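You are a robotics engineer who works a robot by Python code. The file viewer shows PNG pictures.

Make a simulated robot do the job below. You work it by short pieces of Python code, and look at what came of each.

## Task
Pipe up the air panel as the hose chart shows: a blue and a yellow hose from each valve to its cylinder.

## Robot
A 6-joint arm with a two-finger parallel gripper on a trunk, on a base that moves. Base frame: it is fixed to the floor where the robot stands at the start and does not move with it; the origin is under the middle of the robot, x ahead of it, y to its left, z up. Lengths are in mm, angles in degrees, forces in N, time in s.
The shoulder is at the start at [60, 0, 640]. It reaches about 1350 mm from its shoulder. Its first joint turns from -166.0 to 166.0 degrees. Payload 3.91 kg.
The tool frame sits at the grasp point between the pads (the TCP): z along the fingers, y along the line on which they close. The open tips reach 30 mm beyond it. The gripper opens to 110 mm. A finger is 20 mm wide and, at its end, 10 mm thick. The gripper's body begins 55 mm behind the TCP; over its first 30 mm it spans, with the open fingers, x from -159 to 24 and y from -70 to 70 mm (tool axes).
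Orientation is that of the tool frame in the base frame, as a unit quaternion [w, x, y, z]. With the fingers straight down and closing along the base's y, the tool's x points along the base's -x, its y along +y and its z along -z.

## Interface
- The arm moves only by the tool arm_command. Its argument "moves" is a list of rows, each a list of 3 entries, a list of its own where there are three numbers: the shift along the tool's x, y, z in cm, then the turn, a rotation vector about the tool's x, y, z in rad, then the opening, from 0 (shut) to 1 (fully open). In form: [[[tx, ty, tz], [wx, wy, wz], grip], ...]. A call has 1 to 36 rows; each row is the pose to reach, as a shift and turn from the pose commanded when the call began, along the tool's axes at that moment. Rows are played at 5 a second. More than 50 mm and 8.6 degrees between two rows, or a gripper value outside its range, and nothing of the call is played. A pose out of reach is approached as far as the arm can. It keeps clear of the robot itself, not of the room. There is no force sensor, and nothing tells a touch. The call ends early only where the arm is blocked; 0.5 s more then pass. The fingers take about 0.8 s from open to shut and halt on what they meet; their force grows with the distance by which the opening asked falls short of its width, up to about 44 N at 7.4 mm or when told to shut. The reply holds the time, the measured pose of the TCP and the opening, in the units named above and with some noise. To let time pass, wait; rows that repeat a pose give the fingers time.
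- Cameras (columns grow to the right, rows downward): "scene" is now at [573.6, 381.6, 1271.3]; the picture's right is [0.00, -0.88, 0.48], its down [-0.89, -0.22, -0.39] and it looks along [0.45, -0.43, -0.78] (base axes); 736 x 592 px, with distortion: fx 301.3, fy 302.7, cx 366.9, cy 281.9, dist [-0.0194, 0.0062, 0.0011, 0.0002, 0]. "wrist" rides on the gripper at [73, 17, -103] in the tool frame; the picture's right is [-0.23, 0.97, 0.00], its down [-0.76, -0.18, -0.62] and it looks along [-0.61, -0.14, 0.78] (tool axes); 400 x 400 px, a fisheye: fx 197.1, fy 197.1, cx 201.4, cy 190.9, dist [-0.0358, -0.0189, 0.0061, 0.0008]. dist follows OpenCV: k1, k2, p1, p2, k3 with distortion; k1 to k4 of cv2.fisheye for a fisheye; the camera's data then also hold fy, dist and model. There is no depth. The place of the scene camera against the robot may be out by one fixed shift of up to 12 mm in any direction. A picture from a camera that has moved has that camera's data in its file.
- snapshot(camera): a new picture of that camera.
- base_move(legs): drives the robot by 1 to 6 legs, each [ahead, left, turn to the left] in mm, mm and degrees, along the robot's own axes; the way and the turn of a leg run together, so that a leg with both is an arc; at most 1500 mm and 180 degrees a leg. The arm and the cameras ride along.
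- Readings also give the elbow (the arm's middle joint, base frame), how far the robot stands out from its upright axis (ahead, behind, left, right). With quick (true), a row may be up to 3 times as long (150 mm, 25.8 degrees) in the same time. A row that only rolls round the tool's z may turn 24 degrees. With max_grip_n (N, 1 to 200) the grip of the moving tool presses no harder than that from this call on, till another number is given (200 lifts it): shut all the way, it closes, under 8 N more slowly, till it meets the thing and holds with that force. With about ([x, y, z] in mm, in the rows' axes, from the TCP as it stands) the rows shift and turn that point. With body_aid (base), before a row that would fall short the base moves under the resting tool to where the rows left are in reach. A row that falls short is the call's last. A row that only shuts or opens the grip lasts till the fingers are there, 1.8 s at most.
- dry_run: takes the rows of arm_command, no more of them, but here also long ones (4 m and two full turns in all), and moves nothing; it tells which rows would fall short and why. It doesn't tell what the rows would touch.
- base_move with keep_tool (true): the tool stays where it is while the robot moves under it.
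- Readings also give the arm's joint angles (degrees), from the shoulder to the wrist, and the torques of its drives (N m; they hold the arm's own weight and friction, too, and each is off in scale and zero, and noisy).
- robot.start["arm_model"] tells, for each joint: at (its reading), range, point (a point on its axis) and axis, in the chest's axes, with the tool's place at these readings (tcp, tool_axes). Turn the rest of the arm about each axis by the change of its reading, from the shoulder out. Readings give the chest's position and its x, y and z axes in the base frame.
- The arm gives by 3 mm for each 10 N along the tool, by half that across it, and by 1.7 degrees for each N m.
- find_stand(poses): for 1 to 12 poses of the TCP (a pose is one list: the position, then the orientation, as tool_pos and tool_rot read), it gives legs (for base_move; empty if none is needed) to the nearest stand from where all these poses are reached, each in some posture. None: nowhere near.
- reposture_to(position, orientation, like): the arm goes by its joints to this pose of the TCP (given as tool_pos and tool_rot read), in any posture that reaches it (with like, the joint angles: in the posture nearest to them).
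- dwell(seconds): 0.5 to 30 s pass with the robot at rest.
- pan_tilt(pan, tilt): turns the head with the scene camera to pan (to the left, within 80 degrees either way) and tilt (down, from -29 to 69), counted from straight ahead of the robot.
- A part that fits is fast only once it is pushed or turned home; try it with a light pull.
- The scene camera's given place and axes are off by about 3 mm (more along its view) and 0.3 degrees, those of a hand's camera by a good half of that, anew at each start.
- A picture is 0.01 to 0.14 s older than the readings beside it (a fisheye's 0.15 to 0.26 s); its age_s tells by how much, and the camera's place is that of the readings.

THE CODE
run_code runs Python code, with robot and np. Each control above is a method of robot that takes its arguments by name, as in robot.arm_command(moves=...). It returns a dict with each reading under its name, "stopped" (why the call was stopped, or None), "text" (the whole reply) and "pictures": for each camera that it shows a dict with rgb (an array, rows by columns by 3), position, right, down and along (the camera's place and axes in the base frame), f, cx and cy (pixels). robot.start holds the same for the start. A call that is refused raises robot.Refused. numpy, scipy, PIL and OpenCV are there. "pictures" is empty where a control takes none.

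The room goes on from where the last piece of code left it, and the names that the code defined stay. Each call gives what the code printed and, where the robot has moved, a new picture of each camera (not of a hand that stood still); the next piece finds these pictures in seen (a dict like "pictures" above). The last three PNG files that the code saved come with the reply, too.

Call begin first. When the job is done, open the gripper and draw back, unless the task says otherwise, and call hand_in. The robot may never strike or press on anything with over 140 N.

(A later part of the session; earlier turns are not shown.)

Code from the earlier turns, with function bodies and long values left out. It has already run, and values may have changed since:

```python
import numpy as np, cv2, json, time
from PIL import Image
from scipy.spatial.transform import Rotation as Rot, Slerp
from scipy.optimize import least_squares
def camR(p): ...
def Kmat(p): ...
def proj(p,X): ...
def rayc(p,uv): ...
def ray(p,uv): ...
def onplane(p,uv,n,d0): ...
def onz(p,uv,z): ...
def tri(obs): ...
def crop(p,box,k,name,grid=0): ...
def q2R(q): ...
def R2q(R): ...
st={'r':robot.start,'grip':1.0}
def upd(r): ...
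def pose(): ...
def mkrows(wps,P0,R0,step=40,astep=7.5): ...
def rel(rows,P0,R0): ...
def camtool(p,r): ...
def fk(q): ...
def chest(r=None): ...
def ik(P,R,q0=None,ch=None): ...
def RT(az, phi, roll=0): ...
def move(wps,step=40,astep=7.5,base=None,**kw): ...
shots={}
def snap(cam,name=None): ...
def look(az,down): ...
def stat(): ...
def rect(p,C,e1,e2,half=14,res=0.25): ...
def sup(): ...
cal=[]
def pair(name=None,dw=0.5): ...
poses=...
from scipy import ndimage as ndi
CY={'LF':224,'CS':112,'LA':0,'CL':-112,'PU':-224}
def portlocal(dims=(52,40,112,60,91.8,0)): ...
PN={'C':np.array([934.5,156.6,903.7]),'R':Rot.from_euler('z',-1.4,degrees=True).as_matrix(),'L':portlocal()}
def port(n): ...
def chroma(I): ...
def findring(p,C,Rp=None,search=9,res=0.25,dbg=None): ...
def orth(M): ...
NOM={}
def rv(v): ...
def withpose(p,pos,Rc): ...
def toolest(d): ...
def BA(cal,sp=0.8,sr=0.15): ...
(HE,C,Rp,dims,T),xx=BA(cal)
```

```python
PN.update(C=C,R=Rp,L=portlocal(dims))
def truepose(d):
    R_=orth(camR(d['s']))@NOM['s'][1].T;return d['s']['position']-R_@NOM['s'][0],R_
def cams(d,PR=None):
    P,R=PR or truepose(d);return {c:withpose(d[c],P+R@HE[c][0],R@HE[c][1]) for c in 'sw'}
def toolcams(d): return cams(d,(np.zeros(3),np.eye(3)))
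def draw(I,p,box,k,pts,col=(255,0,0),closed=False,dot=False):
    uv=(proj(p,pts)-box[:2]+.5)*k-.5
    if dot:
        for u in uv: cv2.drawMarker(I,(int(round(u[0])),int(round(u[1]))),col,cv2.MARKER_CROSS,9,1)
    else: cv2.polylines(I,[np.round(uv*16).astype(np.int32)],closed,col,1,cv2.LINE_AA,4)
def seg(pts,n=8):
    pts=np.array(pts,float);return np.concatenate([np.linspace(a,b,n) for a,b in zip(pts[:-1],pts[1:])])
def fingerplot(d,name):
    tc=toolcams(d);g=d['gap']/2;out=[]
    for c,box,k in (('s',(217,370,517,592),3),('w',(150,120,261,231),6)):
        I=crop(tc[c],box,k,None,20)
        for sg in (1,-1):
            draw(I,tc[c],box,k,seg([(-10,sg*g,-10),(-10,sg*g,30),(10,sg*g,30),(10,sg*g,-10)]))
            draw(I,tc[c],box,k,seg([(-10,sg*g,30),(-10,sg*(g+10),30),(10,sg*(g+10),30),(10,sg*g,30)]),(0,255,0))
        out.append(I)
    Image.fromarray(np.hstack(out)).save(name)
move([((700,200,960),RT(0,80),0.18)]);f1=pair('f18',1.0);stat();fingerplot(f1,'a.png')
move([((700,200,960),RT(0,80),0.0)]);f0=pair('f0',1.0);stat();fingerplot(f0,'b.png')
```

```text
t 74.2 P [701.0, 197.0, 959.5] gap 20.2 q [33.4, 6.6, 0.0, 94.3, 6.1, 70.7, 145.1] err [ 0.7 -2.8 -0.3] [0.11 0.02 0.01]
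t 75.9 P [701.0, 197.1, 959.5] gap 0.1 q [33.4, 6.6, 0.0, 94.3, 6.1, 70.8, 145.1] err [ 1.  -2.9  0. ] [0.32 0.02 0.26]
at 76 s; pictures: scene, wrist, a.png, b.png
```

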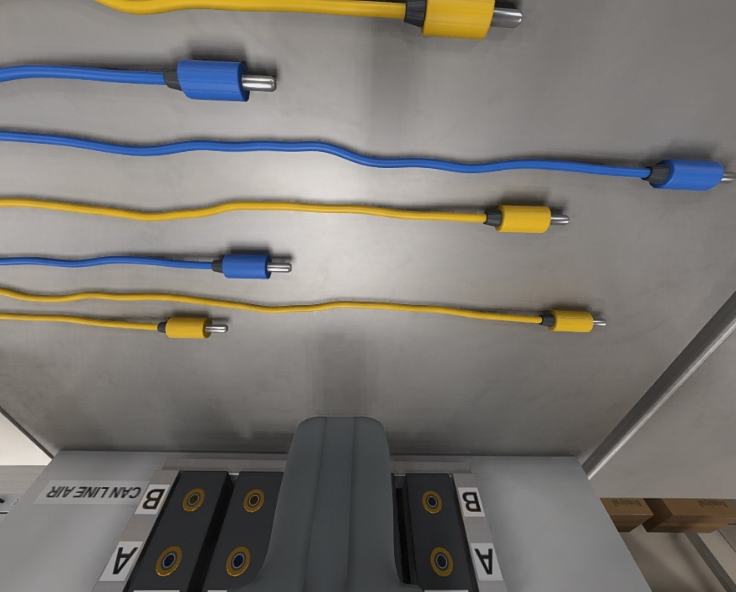

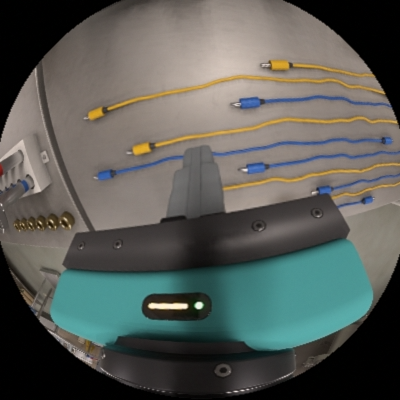

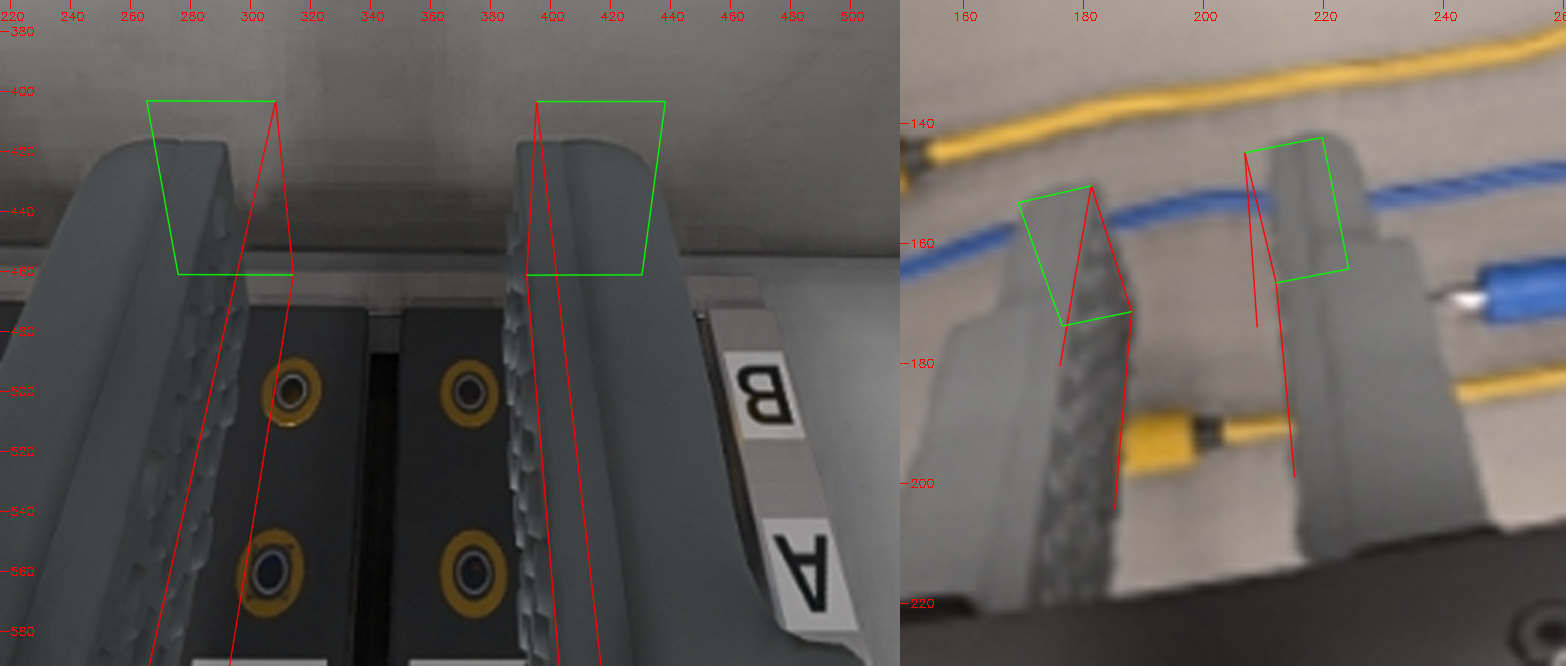

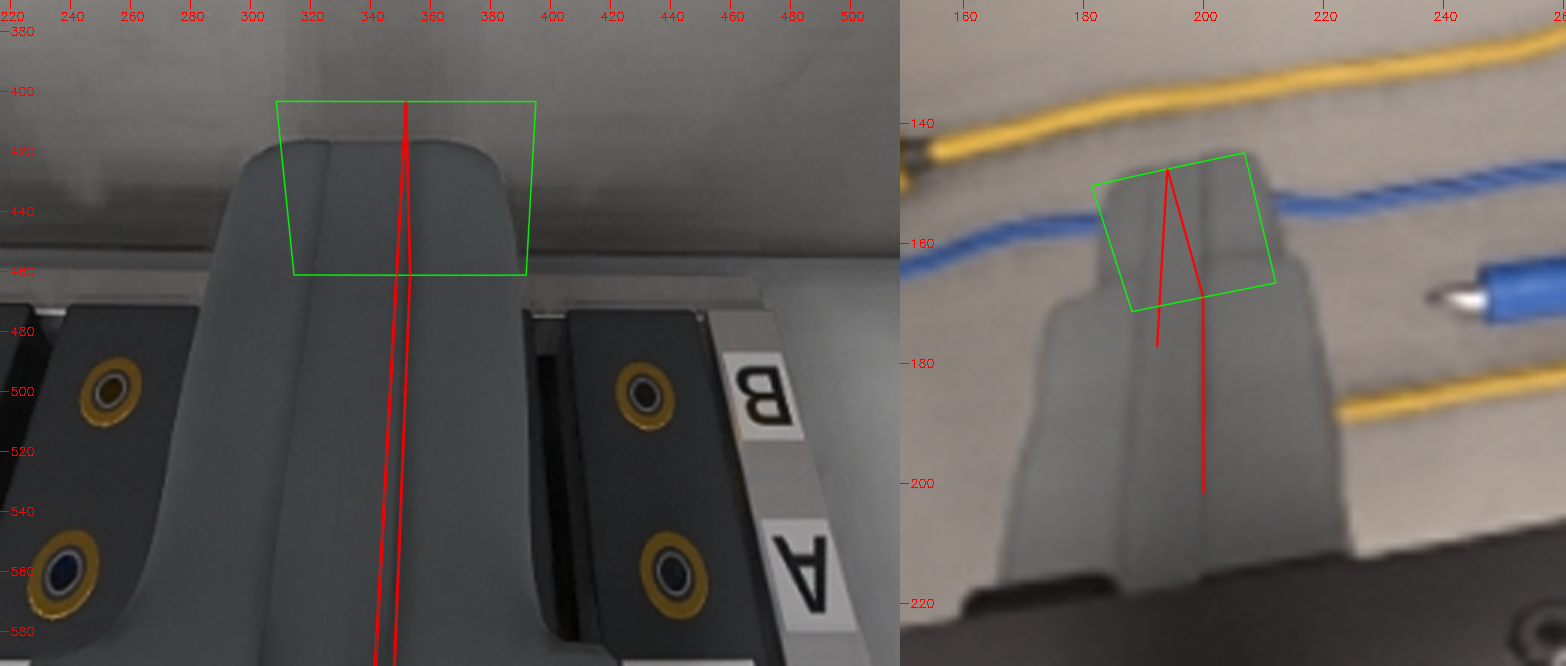

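```python
tc=toolcams(f1)
print(tri([(tc['s'],(292,416.7)),(tc['w'],(211.0,143.6))]))
print(tri([(tc['s'],(388.3,416.7)),(tc['w'],(181.8,150.3))]))
I1=crop(f1['w'],(160,130,240,190),12,None,5)
I2=crop(cal[9]['w'],(90,150,150,210),12,None,5)
I3=crop(cal[9]['w'],(255,120,315,180),12,None,5)
Image.fromarray(I1).save('a.png');Image.fromarray(np.hstack([I2,I3])).save('b.png')
Image.fromarray(np.hstack([crop(cal[9]['s'],(40,400,160,520),6,None,10),crop(cal[9]['s'],(530,400,650,520),6,None,10)])).save('c.png')
```

```text
(array([ 5.35, 15.18, 39.64]), [8.6, 2.9])
(array([  5.47, -10.74,  39.88]), [4.0, 1.4])
at 76 s; pictures: a.png, b.png, c.png
```

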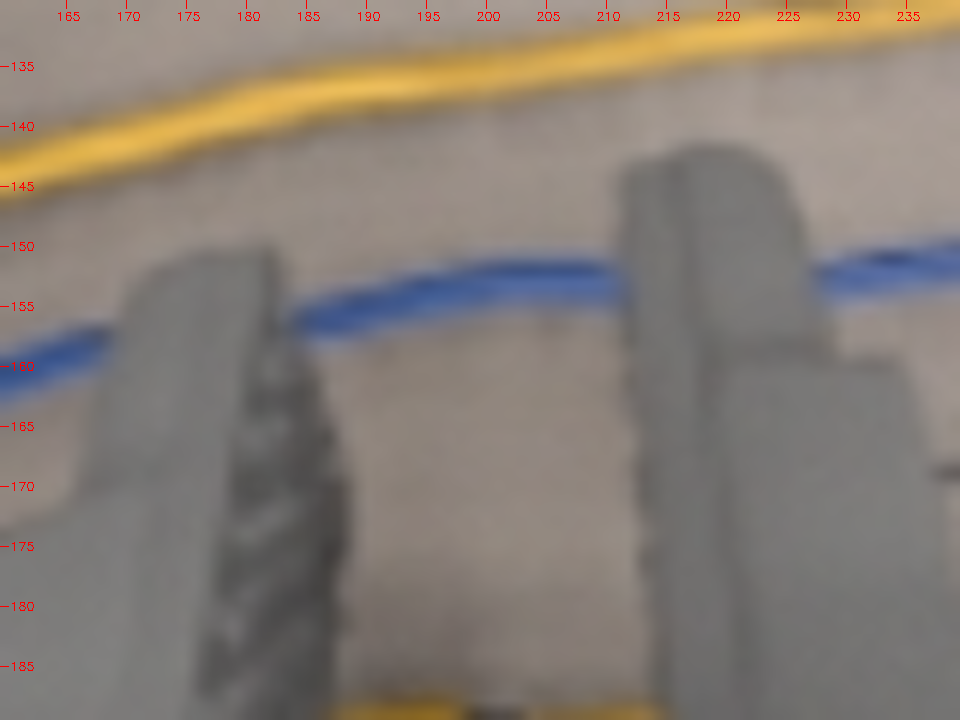

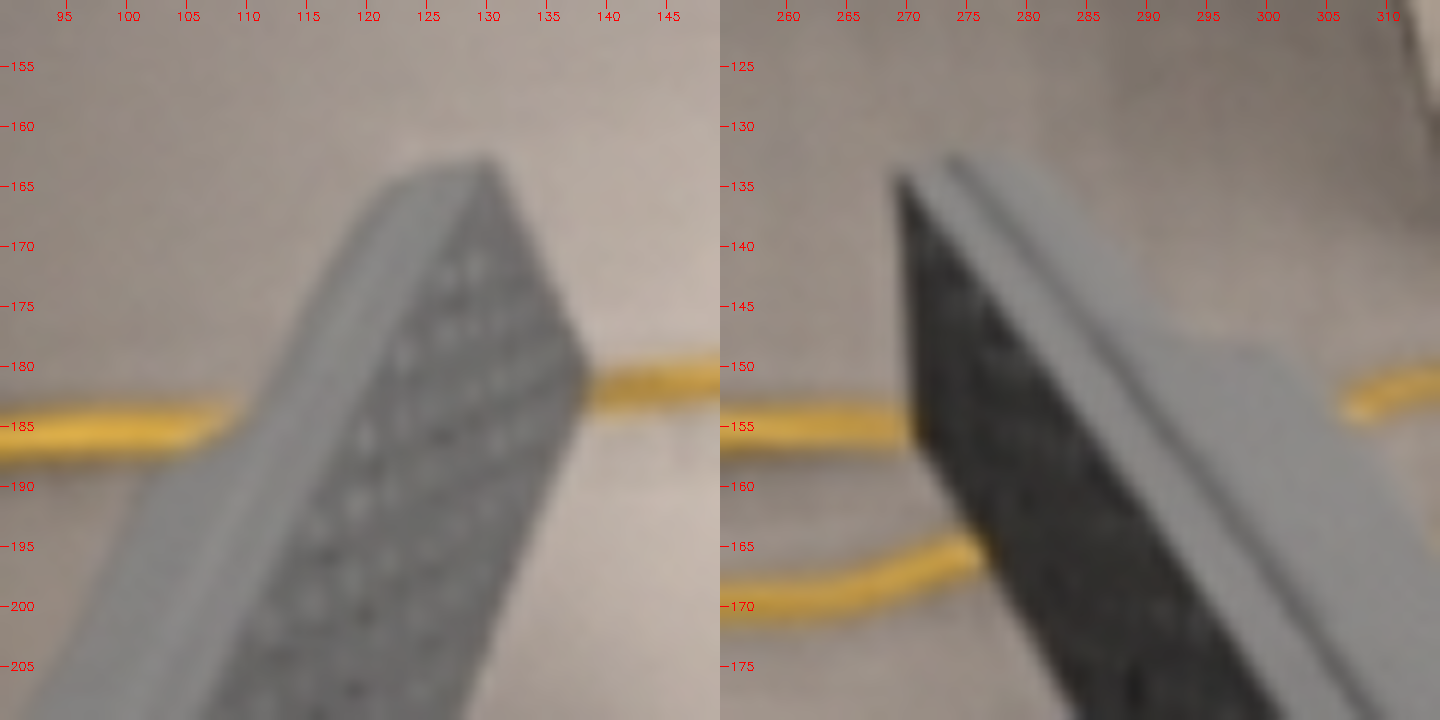

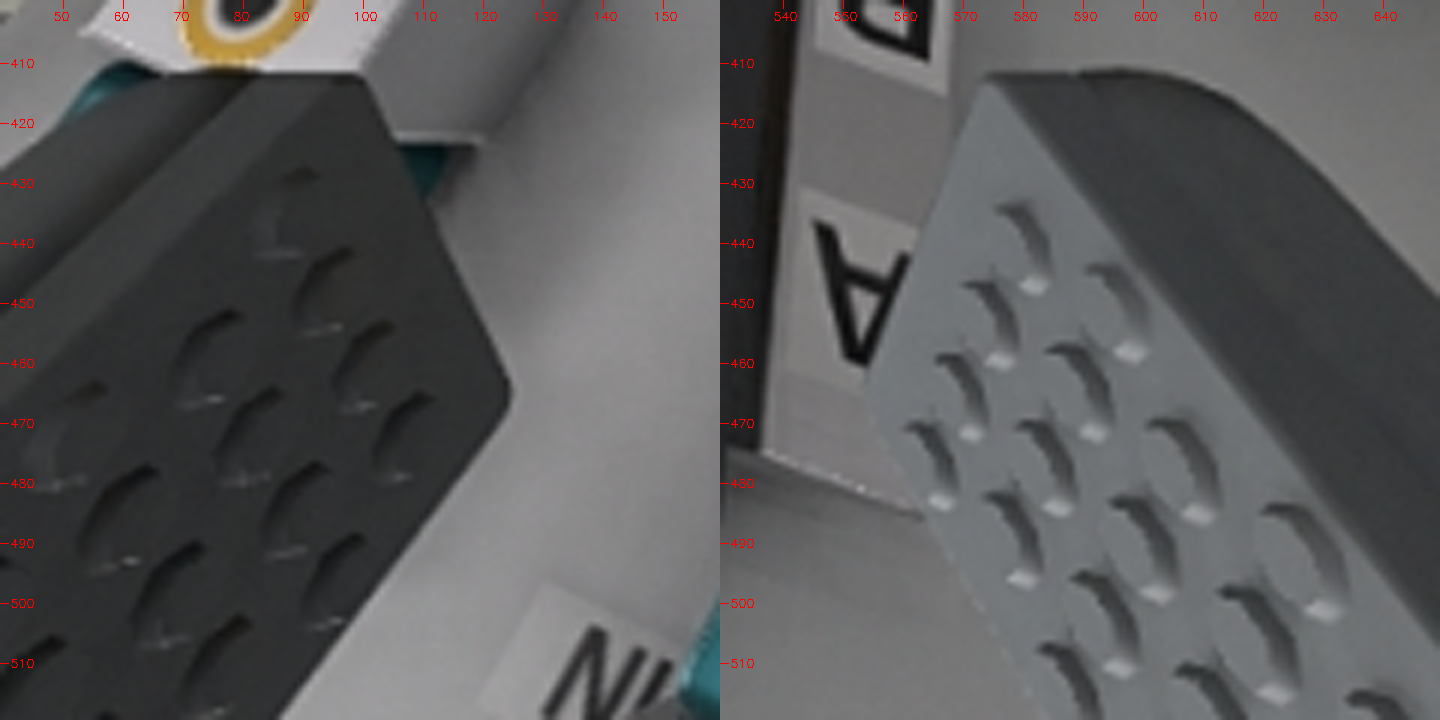

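```python
tc=toolcams(cal[9])
FC=[((99.8,411.3),(270.5,156.3),(-1,1)),((125.3,465.3),(268.6,133.5),(1,1)),((573.7,411.2),(138.8,181.3),(-1,-1)),((553,465),(130.3,162.3),(1,-1))]
for a,b,sg in FC: print(sg,tri([(tc['s'],a),(tc['w'],b)]))
```

```text
(-1, 1) (array([-8.93, 58.43, 28.33]), [1.8, 0.4])
(1, 1) (array([10.74, 58.8 , 29.17]), [1.3, 0.4])
(-1, -1) (array([ -7.93, -53.42,  28.98]), [6.5, 1.4])
(1, -1) (array([ 11.53, -53.46,  29.43]), [4.5, 1.1])
at 76 s; pictures: none, as the robot has not moved
```

```python
T_=[crop(d['s'],(545,395,605,475),4,None,10) for d in cal]
T2=[crop(d['s'],(80,395,140,475),4,None,10) for d in cal]
Image.fromarray(np.vstack([np.hstack(T_[:5]),np.hstack(T_[5:])])).save('a.png')
Image.fromarray(np.vstack([np.hstack(T2[:5]),np.hstack(T2[5:])])).save('b.png')
T3=[crop(d['w'],(258,125,288,165),8,None,10) for d in cal]
Image.fromarray(np.vstack([np.hstack(T3[:5]),np.hstack(T3[5:])])).save('c.png')
for d in cal+[f1,f0]: print(d['s']['head'],d['s']['age_s'],d['R'].T@(d['s']['position']-d['P']),np.degrees(Rot.from_matrix(d['R'].T@orth(camR(d['s']))@NOM['s'][1].T).as_rotvec()),d['s']['cx'],d['s']['cy'],d['s']['f'])
```

```text
[0.0, 23.9] 0.048 [-66.04  -0.62 -25.92] [-0.02 -0.07 -0.02] 366.9 281.9 301.3
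[0.0, 23.9] 0.041 [-66.1   -0.76 -27.32] [-0.07 -0.1  -0.07] 366.9 281.9 301.3
[0.0, 23.9] 0.035 [-65.3    0.55 -25.78] [ 0.12 -0.02  0.02] 366.9 281.9 301.3
[0.0, 23.9] 0.029 [-66.48   0.79 -26.48] [ 0.05  0.04 -0.1 ] 366.9 281.9 301.3
[0.0, 23.9] 0.023 [-65.05   0.36 -26.71] [-0.04  0.08 -0.02] 366.9 281.9 301.3
[0.0, 23.9] 0.016 [-67.89  -0.02 -27.67] [0.06 0.01 0.02] 366.9 281.9 301.3
[0.0, 23.9] 0.043 [-67.37  -0.09 -26.84] [0.01 0.05 0.09] 366.9 281.9 301.3
[0.0, 23.9] 0.02 [-66.27   0.49 -26.31] [-0.08  0.08  0.07] 366.9 281.9 301.3
[0.0, 23.9] 0.045 [-66.07  -0.11 -26.64] [ 0.09 -0.03 -0.03] 366.9 281.9 301.3
[0.0, 23.9] 0.021 [-66.41  -0.74 -26.9 ] [-0.11 -0.04  0.05] 366.9 281.9 301.3
[0.0, 23.9] 0.018 [-66.38  -0.52 -27.83] [0.   0.1  0.01] 366.9 281.9 301.3
[0.0, 23.9] 0.044 [-66.36  -0.71 -27.93] [-0.06  0.04  0.12] 366.9 281.9 301.3
at 76 s; pictures: a.png, b.png, c.png
```

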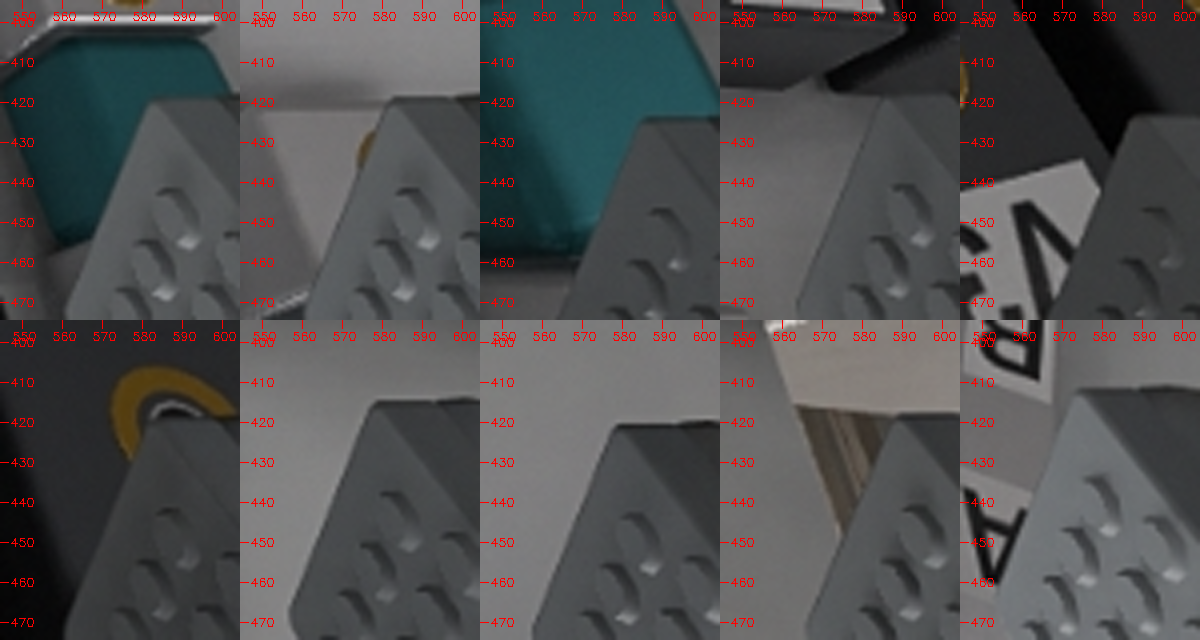

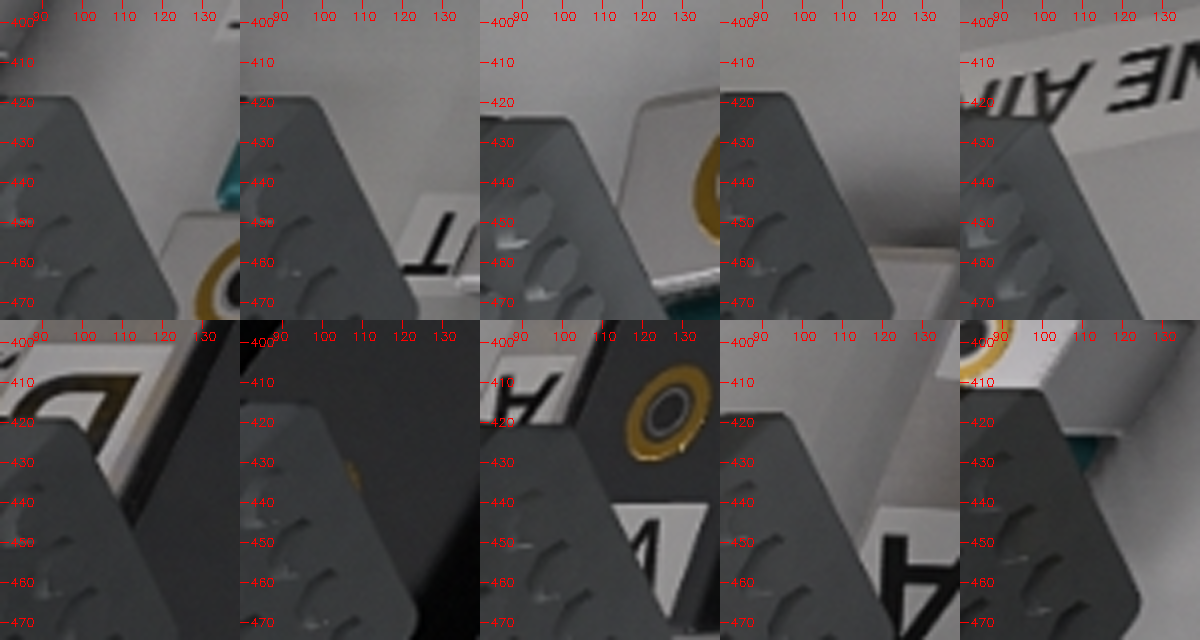

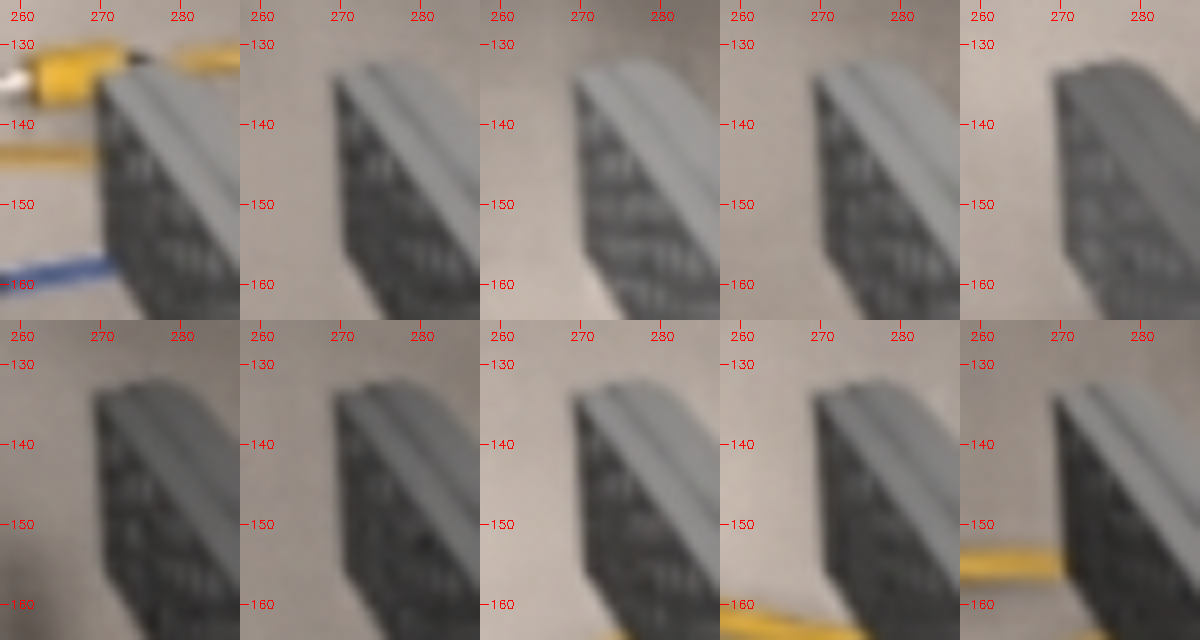

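```python
fR=[(581.8,418.7),(581.5,418.5),(584.3,423.7),(585.3,418),(587.8,423.5),(581.8,418.7),(577.7,414.6),(578.8,420.3),(586,417.7),(573.9,411.5)]
fL=[(98.5,418.5),(98.5,418.5),(102.5,424),(96.7,417.5),(100.3,423.8),(98.7,418.6),(98.5,415),(102.8,420.3),(95.5,417.5),(99.8,411.5)]
for d,a,b in zip(cal,fR,fL): d['fs']=[(a,(-1,-1)),(b,(-1,1))];d['fw']=[]
cal[9]['fs']+=[((125.3,465.3),(1,1)),((553,465),(1,-1))]
cal[9]['fw']=[(b,sg) for a,b,sg in FC]
f1['fs']=[((292,416.7),(-1,1)),((388.3,416.7),(-1,-1))];f1['fw']=[((211.0,143.0),(1,1)),((182.3,149.8),(1,-1))]
for d in (f1,):
    for c in 'sw':
        p=d[c];p['obs']={};q=cams(d)[c]
        for n in PN['L']:
            o=findring(q,port(n),search=5)
            if o and o['score']>0.85: p['obs'][n]=o
def BA2(cal,sp=0.4,sr=0.08):
    n=len(cal);T0=[truepose(d) for d in cal];N=30
    def unpack(x):
        HE={c:(NOM[c][0]+x[6*i:6*i+3],rv(np.radians(x[6*i+3:6*i+6]))@NOM[c][1]) for i,c in enumerate('sw')}
        C=np.array([934.5,152.6,903.7])+x[12:15];Rp=rv(np.radians(x[15:18]))@Rot.from_euler('z',-1.4,degrees=True).as_matrix()
        dims=np.array([52,40,112,60,92,0])+x[18:24]
        T=[(T0[i][0]+x[N+6*i:N+3+6*i],rv(np.radians(x[N+3+6*i:N+6+6*i]))@T0[i][1]) for i in range(n)]
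        return HE,C,Rp,dims,T,x[24:27],x[27:30]
    def f(x,rep=False):
        HE,C,Rp,dims,T,dl,fg=unpack(x);L=portlocal(dims);out=[];rp={'s':[],'w':[],'fs':[],'fw':[]}
        for d,(P,R) in zip(cal,T):
            for c in 'sw':
                ob=d[c]['obs']
                q=withpose(d[c],P+R@HE[c][0]+(dl if c=='s' else 0),R@HE[c][1])
                if ob:
                    e=proj(q,[C+Rp@L[k] for k in ob])-np.array([o['uv'] for o in ob.values()])
                    out.append(e.ravel()/(0.15 if c=='s' else 0.25));rp[c].append(e.ravel())
                if d.get('f'+c):
                    X=[P+R@np.array([sg[0]*(10+fg[0]),sg[1]*(d['gap']/2+fg[1]),30]) for uv,sg in d['f'+c]]
                    e=proj(q,X)-np.array([uv for uv,sg in d['f'+c]]);out.append(e.ravel()/(0.4 if c=='s' else 0.3));rp['f'+c].append(e.ravel())
        if rep: return {c:np.concatenate(v) for c,v in rp.items()}
        out+= [x[0:3]/4,x[3:6]/0.5,x[6:9]/3,x[9:12]/0.4,x[18:24]/0.3,x[24:27]/10,x[27:30]/1,(x[N:].reshape(-1,6)/np.array([sp]*3+[sr]*3)).ravel()]
        return np.concatenate(out)
    o=least_squares(f,np.zeros(N+6*n),loss='soft_l1',f_scale=2.5)
    e=f(o.x,True);print({c:(len(v),v.std().round(3),np.abs(v).max().round(2)) for c,v in e.items()})
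    print('HE',o.x[:6],o.x[6:12],'delta',o.x[24:27],'fing',o.x[27:30]);print('pose dev',o.x[N:].reshape(-1,6).std(0))
    return unpack(o.x),o.x
(HE,C,Rp,dims,T,DL,FG),xx=BA2(cal+[f1])
print(C,Rot.from_matrix(Rp).as_euler('xyz',degrees=True),dims)
PN.update(C=C,R=Rp,L=portlocal(dims))
def cams(d,PR=None):
    P,R=PR or truepose(d);return {c:withpose(d[c],P+R@HE[c][0]+(DL if c=='s' else 0),R@HE[c][1]) for c in 'sw'}
def toolcams(d):
    P,R=truepose(d);return {c:withpose(d[c],HE[c][0]+(R.T@DL if c=='s' else 0),HE[c][1]) for c in 'sw'}
for d,(P,R) in zip(cal,T):
    _,_,Ps,Rs=toolest(d);print(*[p_-P for p_ in Ps],d['cmd'][0]-P,np.degrees(Rot.from_matrix(d['cmd'][1]@R.T).as_rotvec()))
fingerplot(f1,'a.png');fingerplot(f0,'b.png')
```

```text
{'s': (244, np.float64(0.046), np.float64(0.16)), 'w': (110, np.float64(0.092), np.float64(0.33)), 'fs': (48, np.float64(0.376), np.float64(1.69)), 'fw': (12, np.float64(0.522), np.float64(1.37))}
HE [ 1.49 -0.75  2.77  0.23 -0.12 -0.23] [-2.14  1.19  0.52 -0.11 -0.15 -0.07] delta [ 0.59  4.87 -3.75] fing [-0.55  0.87 -0.  ]
pose dev [0.09 0.09 0.05 0.01 0.02 0.01]
[937.25 159.24 897.63] [-0.02  0.02 -1.79] [ 51.97  39.99 111.96  60.01  91.97   0.06]
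[-0.57 -0.69  0.68] [-0.02 -0.07  0.04] [ 0.21  0.15 -0.02] [-0.57  1.01 -0.52] [-0.01  0.02  0.22]
[ 0.1  -0.8  -0.53] [0.02 0.   0.03] [0.15 0.59 0.5 ] [-1.2   2.7  -0.43] [ 0.02  0.09 -0.04]
[-1.26  0.68  0.27] [0.05 0.16 0.02] [ 0.3  -0.01 -0.9 ] [-0.36  2.08 -0.83] [-0.14  0.26  0.21]
[-0.07  0.7   0.17] [-0.05  0.03 -0.02] [ 0.13 -1.02 -0.08] [-0.37  1.8   0.27] [-0.33 -0.21  0.17]
[-1.14  0.6  -0.61] [-0.05  0.06 -0.02] [0.03 0.53 0.5 ] [ 0.46  1.4  -0.61] [-0.12  0.24  0.05]
[ 1.88 -0.02 -0.26] [ 0.01  0.03 -0.  ] [-0.31  0.7   0.6 ] [-0.32  1.58 -0.96] [-0.14  0.07  0.  ]
[1.07 0.05 0.29] [0.02 0.01 0.08] [ 0.37 -0.47 -0.36] [ 0.57  1.85 -0.21] [-0.24 -0.01  0.02]
[-0.05  0.65  0.16] [ 0.03  0.   -0.01] [ 0.36 -0.41  0.37] [0.15 1.55 0.56] [0.1  0.01 0.24]
[-0.06 -0.26 -0.14] [ 0.08 -0.02 -0.08] [ 0.17 -0.25 -0.38] [-0.36  2.14 -0.24] [-0.12  0.29  0.  ]
[ 0.35 -0.84  0.21] [ 0.12 -0.23  0.06] [-0.82 -0.01 -0.24] [-0.55  2.06 -0.19] [-0.29 -0.11  0.05]
at 76 s; pictures: a.png, b.png
```

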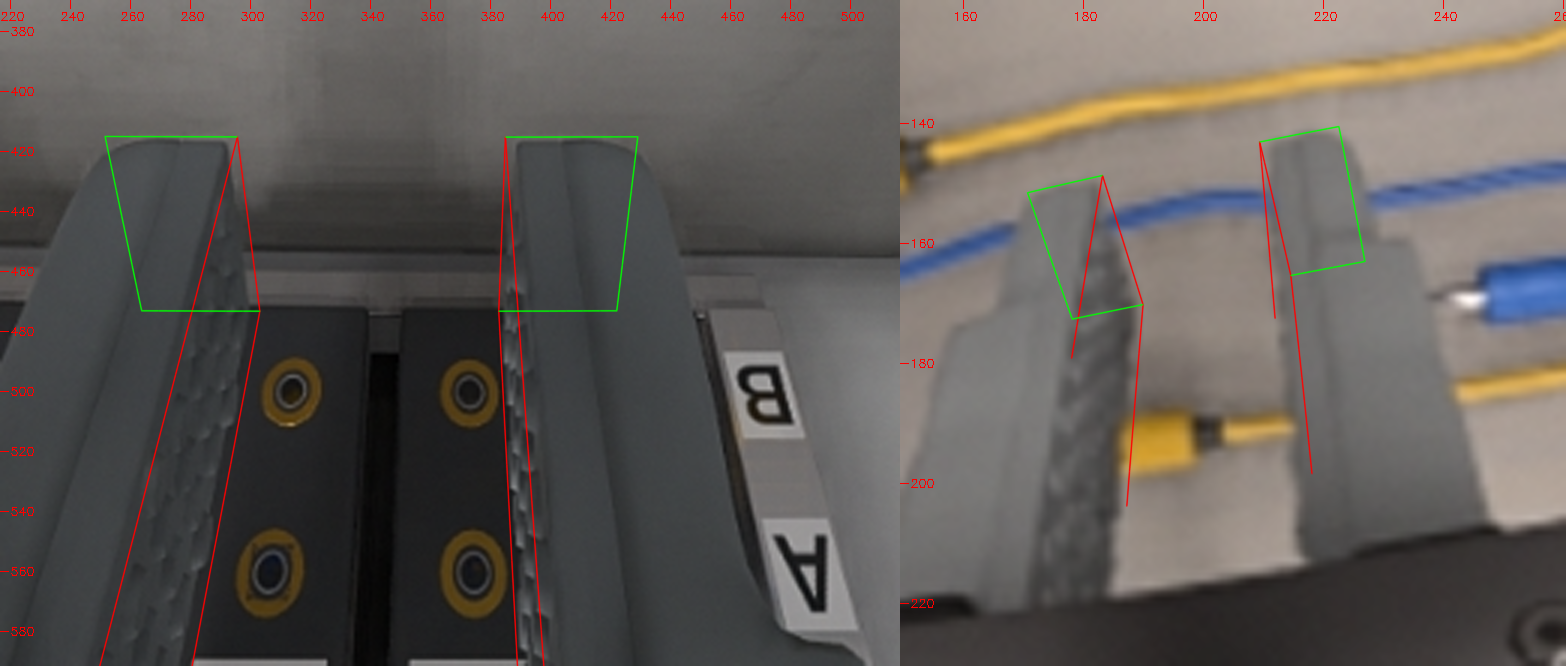

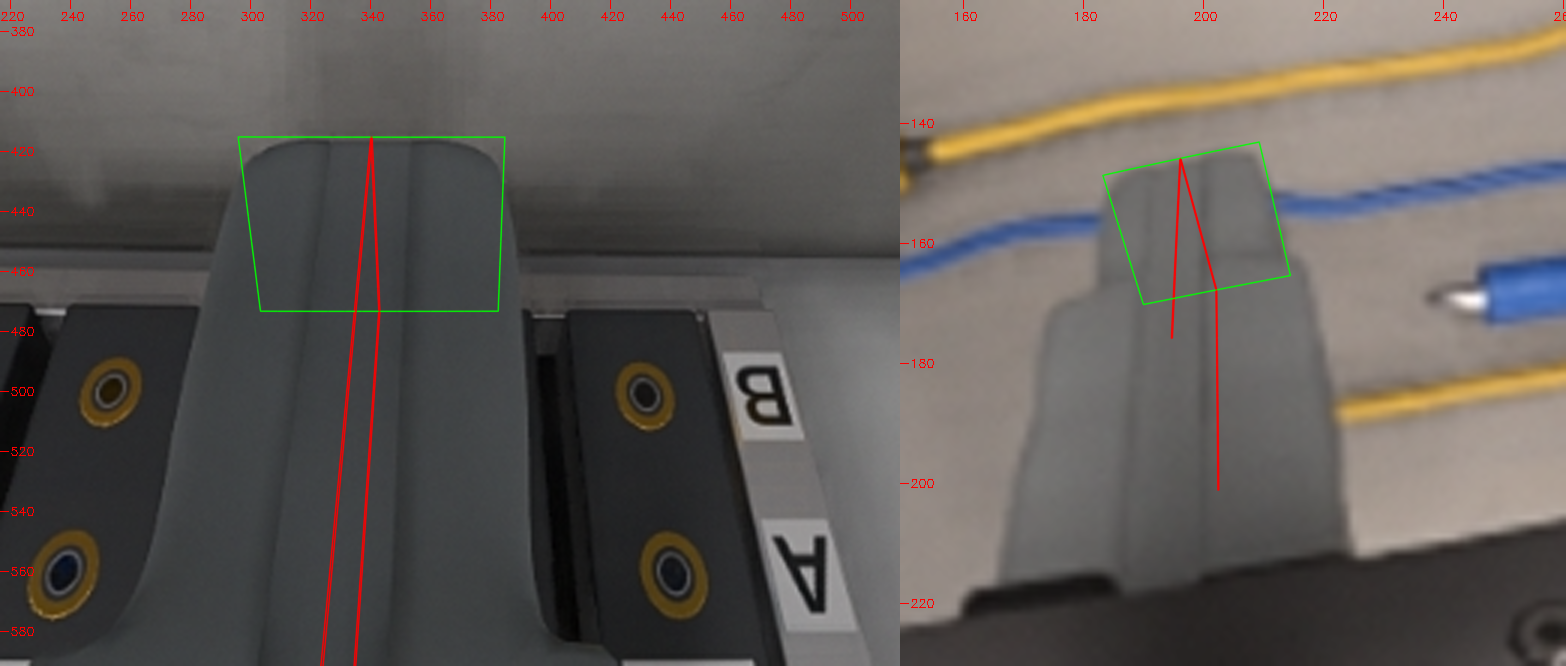

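```python
crop(cal[9]['s'],(330,0,520,75),7,'a.png',10)
crop(f0['s'],(140,45,300,115),8,'b.png',10)
move([((705,131,900),RT(88.2,90),0.4)]);g1=pair('g1');stat()
```

```text
t 79.4 P [706.7, 130.5, 900.1] gap 44.3 q [36.0, 14.1, 0.0, 90.6, 0.0, 74.9, 56.0] err [ 1.4 -0.4  0.4] [-0.08 -0.08  0.02]
at 79 s; pictures: scene, wrist, a.png, b.png
```

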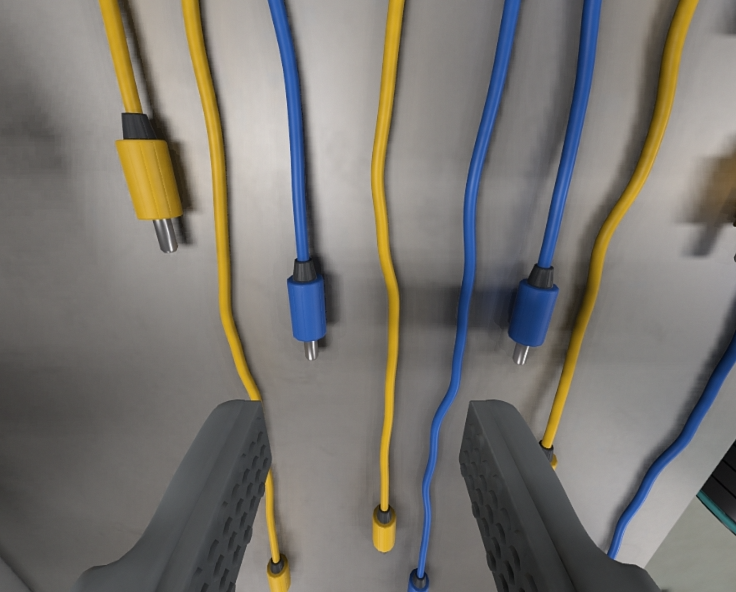

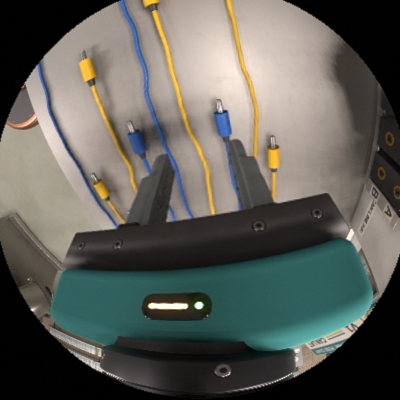

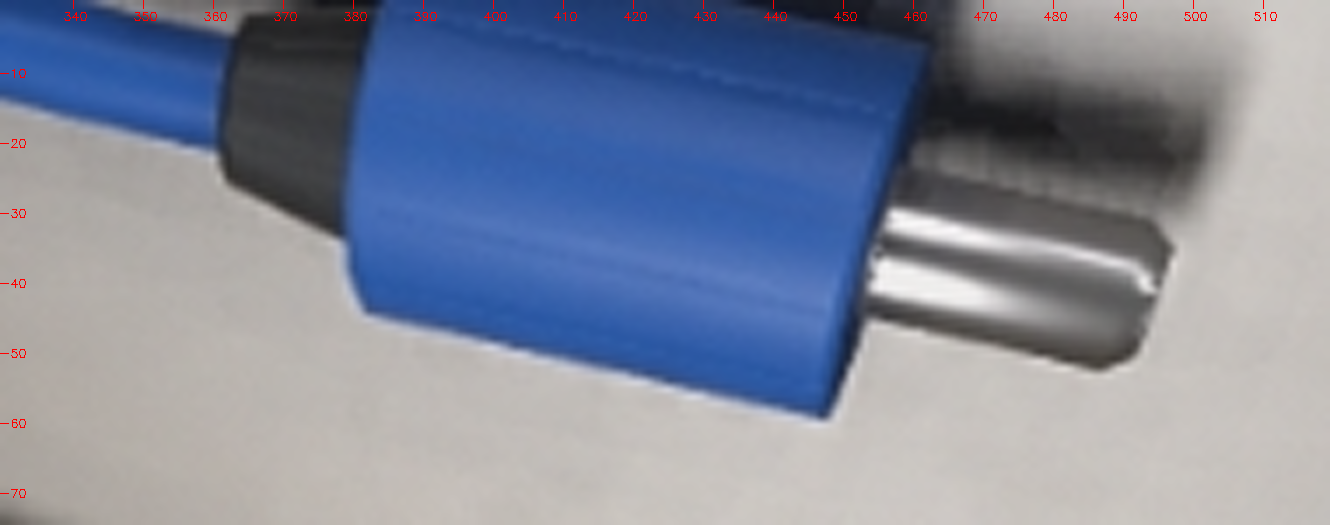

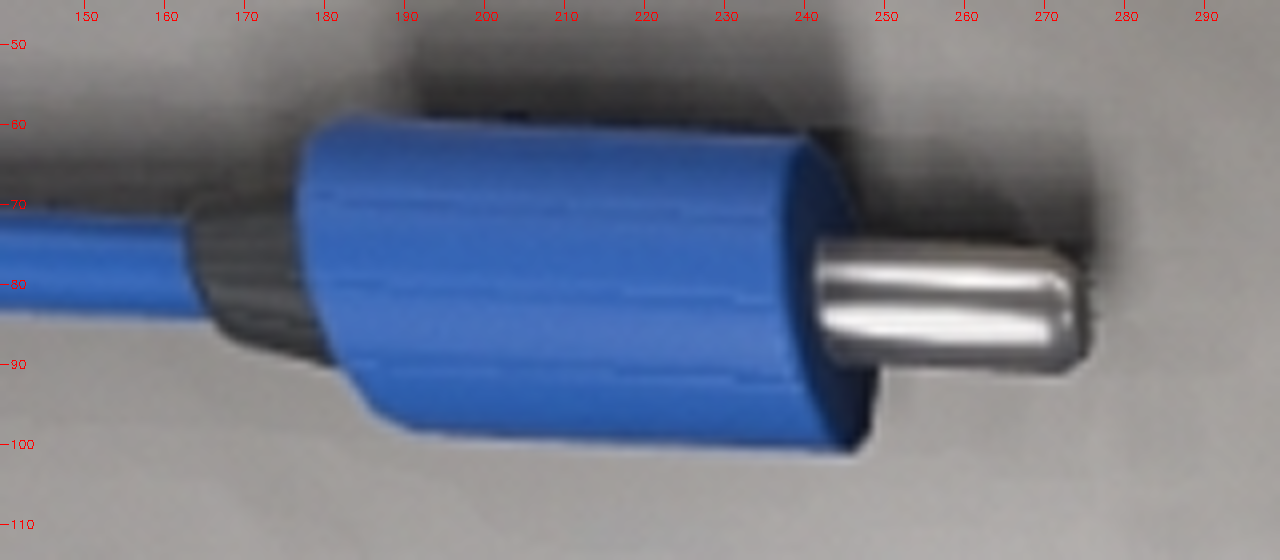

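```python
PG=dict(rb=9.5,Lb=31.,rs=3.5,Ls=16.,r1=6.,r2=4.,Lc=8.)
def colmap(p,col):
    key='cm'+col
    I=p['rgb'].astype(np.float32)
    return (0.55*I[...,0]+0.45*I[...,1]-I[...,2]) if col=='y' else (I[...,2]-0.8*I[...,0]-0.2*I[...,1])
def basis(a):
    a=a/np.linalg.norm(a);t=np.array([0,0,1.]) if abs(a[2])<0.9 else np.array([1.,0,0])
    u=np.cross(t,a);u/=np.linalg.norm(u);return u,np.cross(a,u)
def contour(F,a,cp,G,nl=14,na=14):
    """points on the outline of the coloured body as seen from cp, with a 3D outward hint"""
    v=cp-F;vs=v@a;vp=v-vs*a;D=np.linalg.norm(vp);e1=vp/D;e2=np.cross(a,e1)
    rb,Lb=G['rb'],G['Lb'];X=[];O=[];K=[]
    th=np.arccos(min(1,rb/D)) if D>rb else 0.0
    cir=lambda t:np.cos(t)[:,None]*e1+np.sin(t)[:,None]*e2
    ss=np.linspace(-Lb+1.5,-1.5,nl)
    for sg in (1,-1):
        n_=cir(np.array([sg*th]))[0];X.append(F+ss[:,None]*a+rb*n_);O.append(np.tile(n_,(nl,1)));K+=[0 if D>rb*1.02 else -1]*nl
    for s0,sg in ((0,1),(-Lb,-1)):
        face=(vs-s0)*sg>0
        t=np.linspace(th+.12,2*np.pi-th-.12,na*2) if face else np.linspace(-th+.12,th-.12,na*2)
        n_=cir(t);X.append(F+s0*a+rb*n_);O.append(n_ if face else np.tile(sg*a,(len(t),1)));K+=[(1 if sg>0 else 2) if (face or th>0.2) else -1]*len(t)
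    return np.concatenate(X),np.concatenate(O),np.array(K)
def hit_cyl(cp,X,F,a,r,s0,s1,n=40):
    # does the segment cp->X (short of X) pass through the cylinder?
    d=X-cp;L=np.linalg.norm(d,axis=1)[:,None];t=np.linspace(0.7,45,n)[None,:]
    Q=X[:,None,:]-(d/L)[:,None,:]*t[...,None];q=Q-F;s_=q@a;rr=np.linalg.norm(q-s_[...,None]*a,axis=2)
    return ((s_>s0)&(s_<s1)&(rr<r)).any(1)
def hit_fingers(cp,X,P,R,gap,mg=0.7):
    d=X-cp;L=np.linalg.norm(d,axis=1)[:,None];t=np.linspace(0,100,140)[None,:]
    Q=(X[:,None,:]-(d/L)[:,None,:]*t[...,None]-P)@R
    ay=np.abs(Q[...,1]);thk=np.where(Q[...,2]>-2,12.5,24)
    f=(np.abs(Q[...,0])<10+mg)&(Q[...,2]<30+mg)&(ay>gap/2-mg+0.3)&(ay<gap/2+thk)
    b=(np.abs(Q[...,0])<25)&(Q[...,2]<-54)&(ay<72)
    return (f|b).any(1)
def edges(p,cm,X,O,w,minc=12):
    uv=proj(p,X);n_=proj(p,X+0.3*O)-uv
    tg=np.gradient(uv,axis=0);tg2=np.vstack([uv[1:]-uv[:-1],uv[-1:]-uv[-2:-1]]);tg1=np.vstack([tg2[:1],tg2[:-1]])
    l1=np.linalg.norm(tg1,axis=1);l2=np.linalg.norm(tg2,axis=1)
    tg=np.where(((l1>2.5*l2))[:,None],tg2,np.where((l2>2.5*l1)[:,None],tg1,tg))
    nn=np.c_[tg[:,1],-tg[:,0]];nn/=np.linalg.norm(nn,axis=1)[:,None]+1e-9;nn*=np.sign((nn*n_).sum(1))[:,None]
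    t=np.arange(-w-2,w+2.01,0.25);S=uv[:,None,:]+nn[:,None,:]*t[None,:,None]
    H,W=cm.shape;ins=((S[...,0]>0)&(S[...,0]<W-1)&(S[...,1]>0)&(S[...,1]<H-1)).all(1)
    pr=ndi.map_coordinates(cm,[S[...,1],S[...,0]],order=1,mode='nearest')
    g=-ndi.gaussian_filter1d(pr,2.5,axis=1,order=1,mode='nearest')*4
    g2=g.copy();g2[:,np.abs(t)>w]=-1e3;i=g2.argmax(1);k=np.arange(len(X))
    den=g[k,i-1]-2*g[k,i]+g[k,i+1];off=t[i]+0.25*np.clip(0.5*(g[k,i-1]-g[k,i+1])/np.where(np.abs(den)<1e-6,-1e-6,den),-1,1)
    inn=pr[k,np.maximum(i-7,0)];outv=pr[k,np.minimum(i+7,len(t)-1)]
    ok=ins&(np.abs(t[i])<w-0.1)&(inn-outv>minc)&(outv<0.45*inn)
    return uv+nn*off[:,None],nn,ok
def azel(az,el):
    az,el=np.radians([az,el]);return np.array([np.cos(az)*np.cos(el),np.sin(az)*np.cos(el),np.sin(el)])
def fitplug(views,col,par,x0,prior=None,ws=(5,3,2,1.5,1.5),G=None):
    """views: list of (cam, (P,R,gap) or None); par(x)->(F,a,G)"""
    x=np.array(x0,float);cms=[colmap(p,col) for p,_ in views]
    for w in ws:
        F,a,G=par(x);M=[]
        for (p,fg),cm in zip(views,cms):
            X,O,K=contour(F,a,p['position'],G);cp=p['position']
            sc=np.clip(p['f']/np.linalg.norm(F-cp)/1.5,0.7,2.5)
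            e,nn,ok=edges(p,cm,X,O,max(1.5,w*sc))
            ok&=(K>=0)&~hit_cyl(cp,X,F,a,G['rs']+.8,0,G['Ls'])&~hit_cyl(cp,X,F,a,G['r1']+.8,-G['Lb']-G['Lc'],-G['Lb'])&~hit_cyl(cp,X,F,a,4,-G['Lb']-G['Lc']-25,-G['Lb'])
            # outline points that have the stem or boot behind them are fine; those behind the fingers are not
            if fg: ok&=~hit_fingers(cp,X,*fg)
            M.append((e,nn,ok))
        def f(x,rep=False):
            F,a,G=par(x);o=[]
            for (p,fg),(e,nn,ok) in zip(views,M):
                X,_,_=contour(F,a,p['position'],G);o.append(((proj(p,X)-e)*nn).sum(1)[ok])
            if rep: return o
            o=[v/0.3 for v in o]
            if prior: o.append(prior(x))
            return np.concatenate(o)
        o=least_squares(f,x,loss='soft_l1',f_scale=1.5);x=o.x
    res=f(x,True);J=o.jac;sd=np.sqrt(np.diag(np.linalg.pinv(J.T@J)))
    return x,[(len(r_),round(float(np.sqrt(np.mean(r_**2))),2) if len(r_) else 0) for r_ in res],sd,M
def plugplot(p,F,a,G=None,k=None,M=None,size=420,rad=36,extra=None):
    G=G or PG;c=proj(p,F-8*a)[0];s_=p['f']/np.linalg.norm(F-8*a-p['position'])*(1 if p['model']=='fisheye' else 1.3);h=int(max(20,rad*s_))
    k=size/(2*h);x0,y0=int(c[0])-h,int(c[1])-h
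    A=np.array([[k,0,-(x0-.5)*k-.5],[0,k,-(y0-.5)*k-.5]]);I=cv2.warpAffine(p['rgb'],A,(size,size),flags=cv2.INTER_CUBIC)
    box=np.array([x0,y0]);u,v=basis(a);t=np.linspace(0,2*np.pi,40)[:,None];cir=np.cos(t)*u+np.sin(t)*v
    for s0,r_ in ((0,G['rb']),(-G['Lb'],G['rb']),(G['Ls'],G['rs']-1),(G['Ls']-1.5,G['rs']),(-G['Lb']-G['Lc'],G['r2'])): draw(I,p,box,k,F+s0*a+r_*cir,(255,0,0))
    if M is not None:
        for e in M[0][M[2]]:
            q=(e-box+.5)*k-.5;cv2.circle(I,(int(round(q[0])),int(round(q[1]))),1,(0,255,0),-1)
    if extra is not None:
        for E in extra: draw(I,p,box,k,E,(0,255,255))
    return I
def vw(d,cs='sw'):
    c=cams(d);P,R=truepose(d);return [(c[k],(P,R,d['gap'])) for k in cs]
V=vw(g1)+vw(f0)+vw(cal[9],'s')+vw(cal[8],'s')
X,e=tri([(V[0][0],(307,310)),(V[2][0],(246,266))]);print(X,e)
par=lambda x:(x[:3],azel(x[3],x[4]),{**PG,'rb':x[5],'Lb':x[6]})
x,rs,sd,M=fitplug(V,'b',par,[*(X+[0,15,0]),88,0,9.5,31]);print(x,rs,sd)
F,a,G=par(x);Image.fromarray(np.vstack([np.hstack([plugplot(V[i][0],F,a,G,M=M[i]) for i in r_]) for r_ in ((0,1,2),(3,4,5))])).save('a.png')
```

```text
[729.47 130.53 809.44] [1.5, 1.0]
[730.71 142.73 808.03  88.58   0.95   7.22  25.04] [(62, 0.4), (60, 0.42), (72, 0.56), (72, 0.42), (52, 0.53), (62, 0.4)] [0.04 0.03 0.1  0.16 0.44 0.01 0.05]
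at 79 s; pictures: a.png
```

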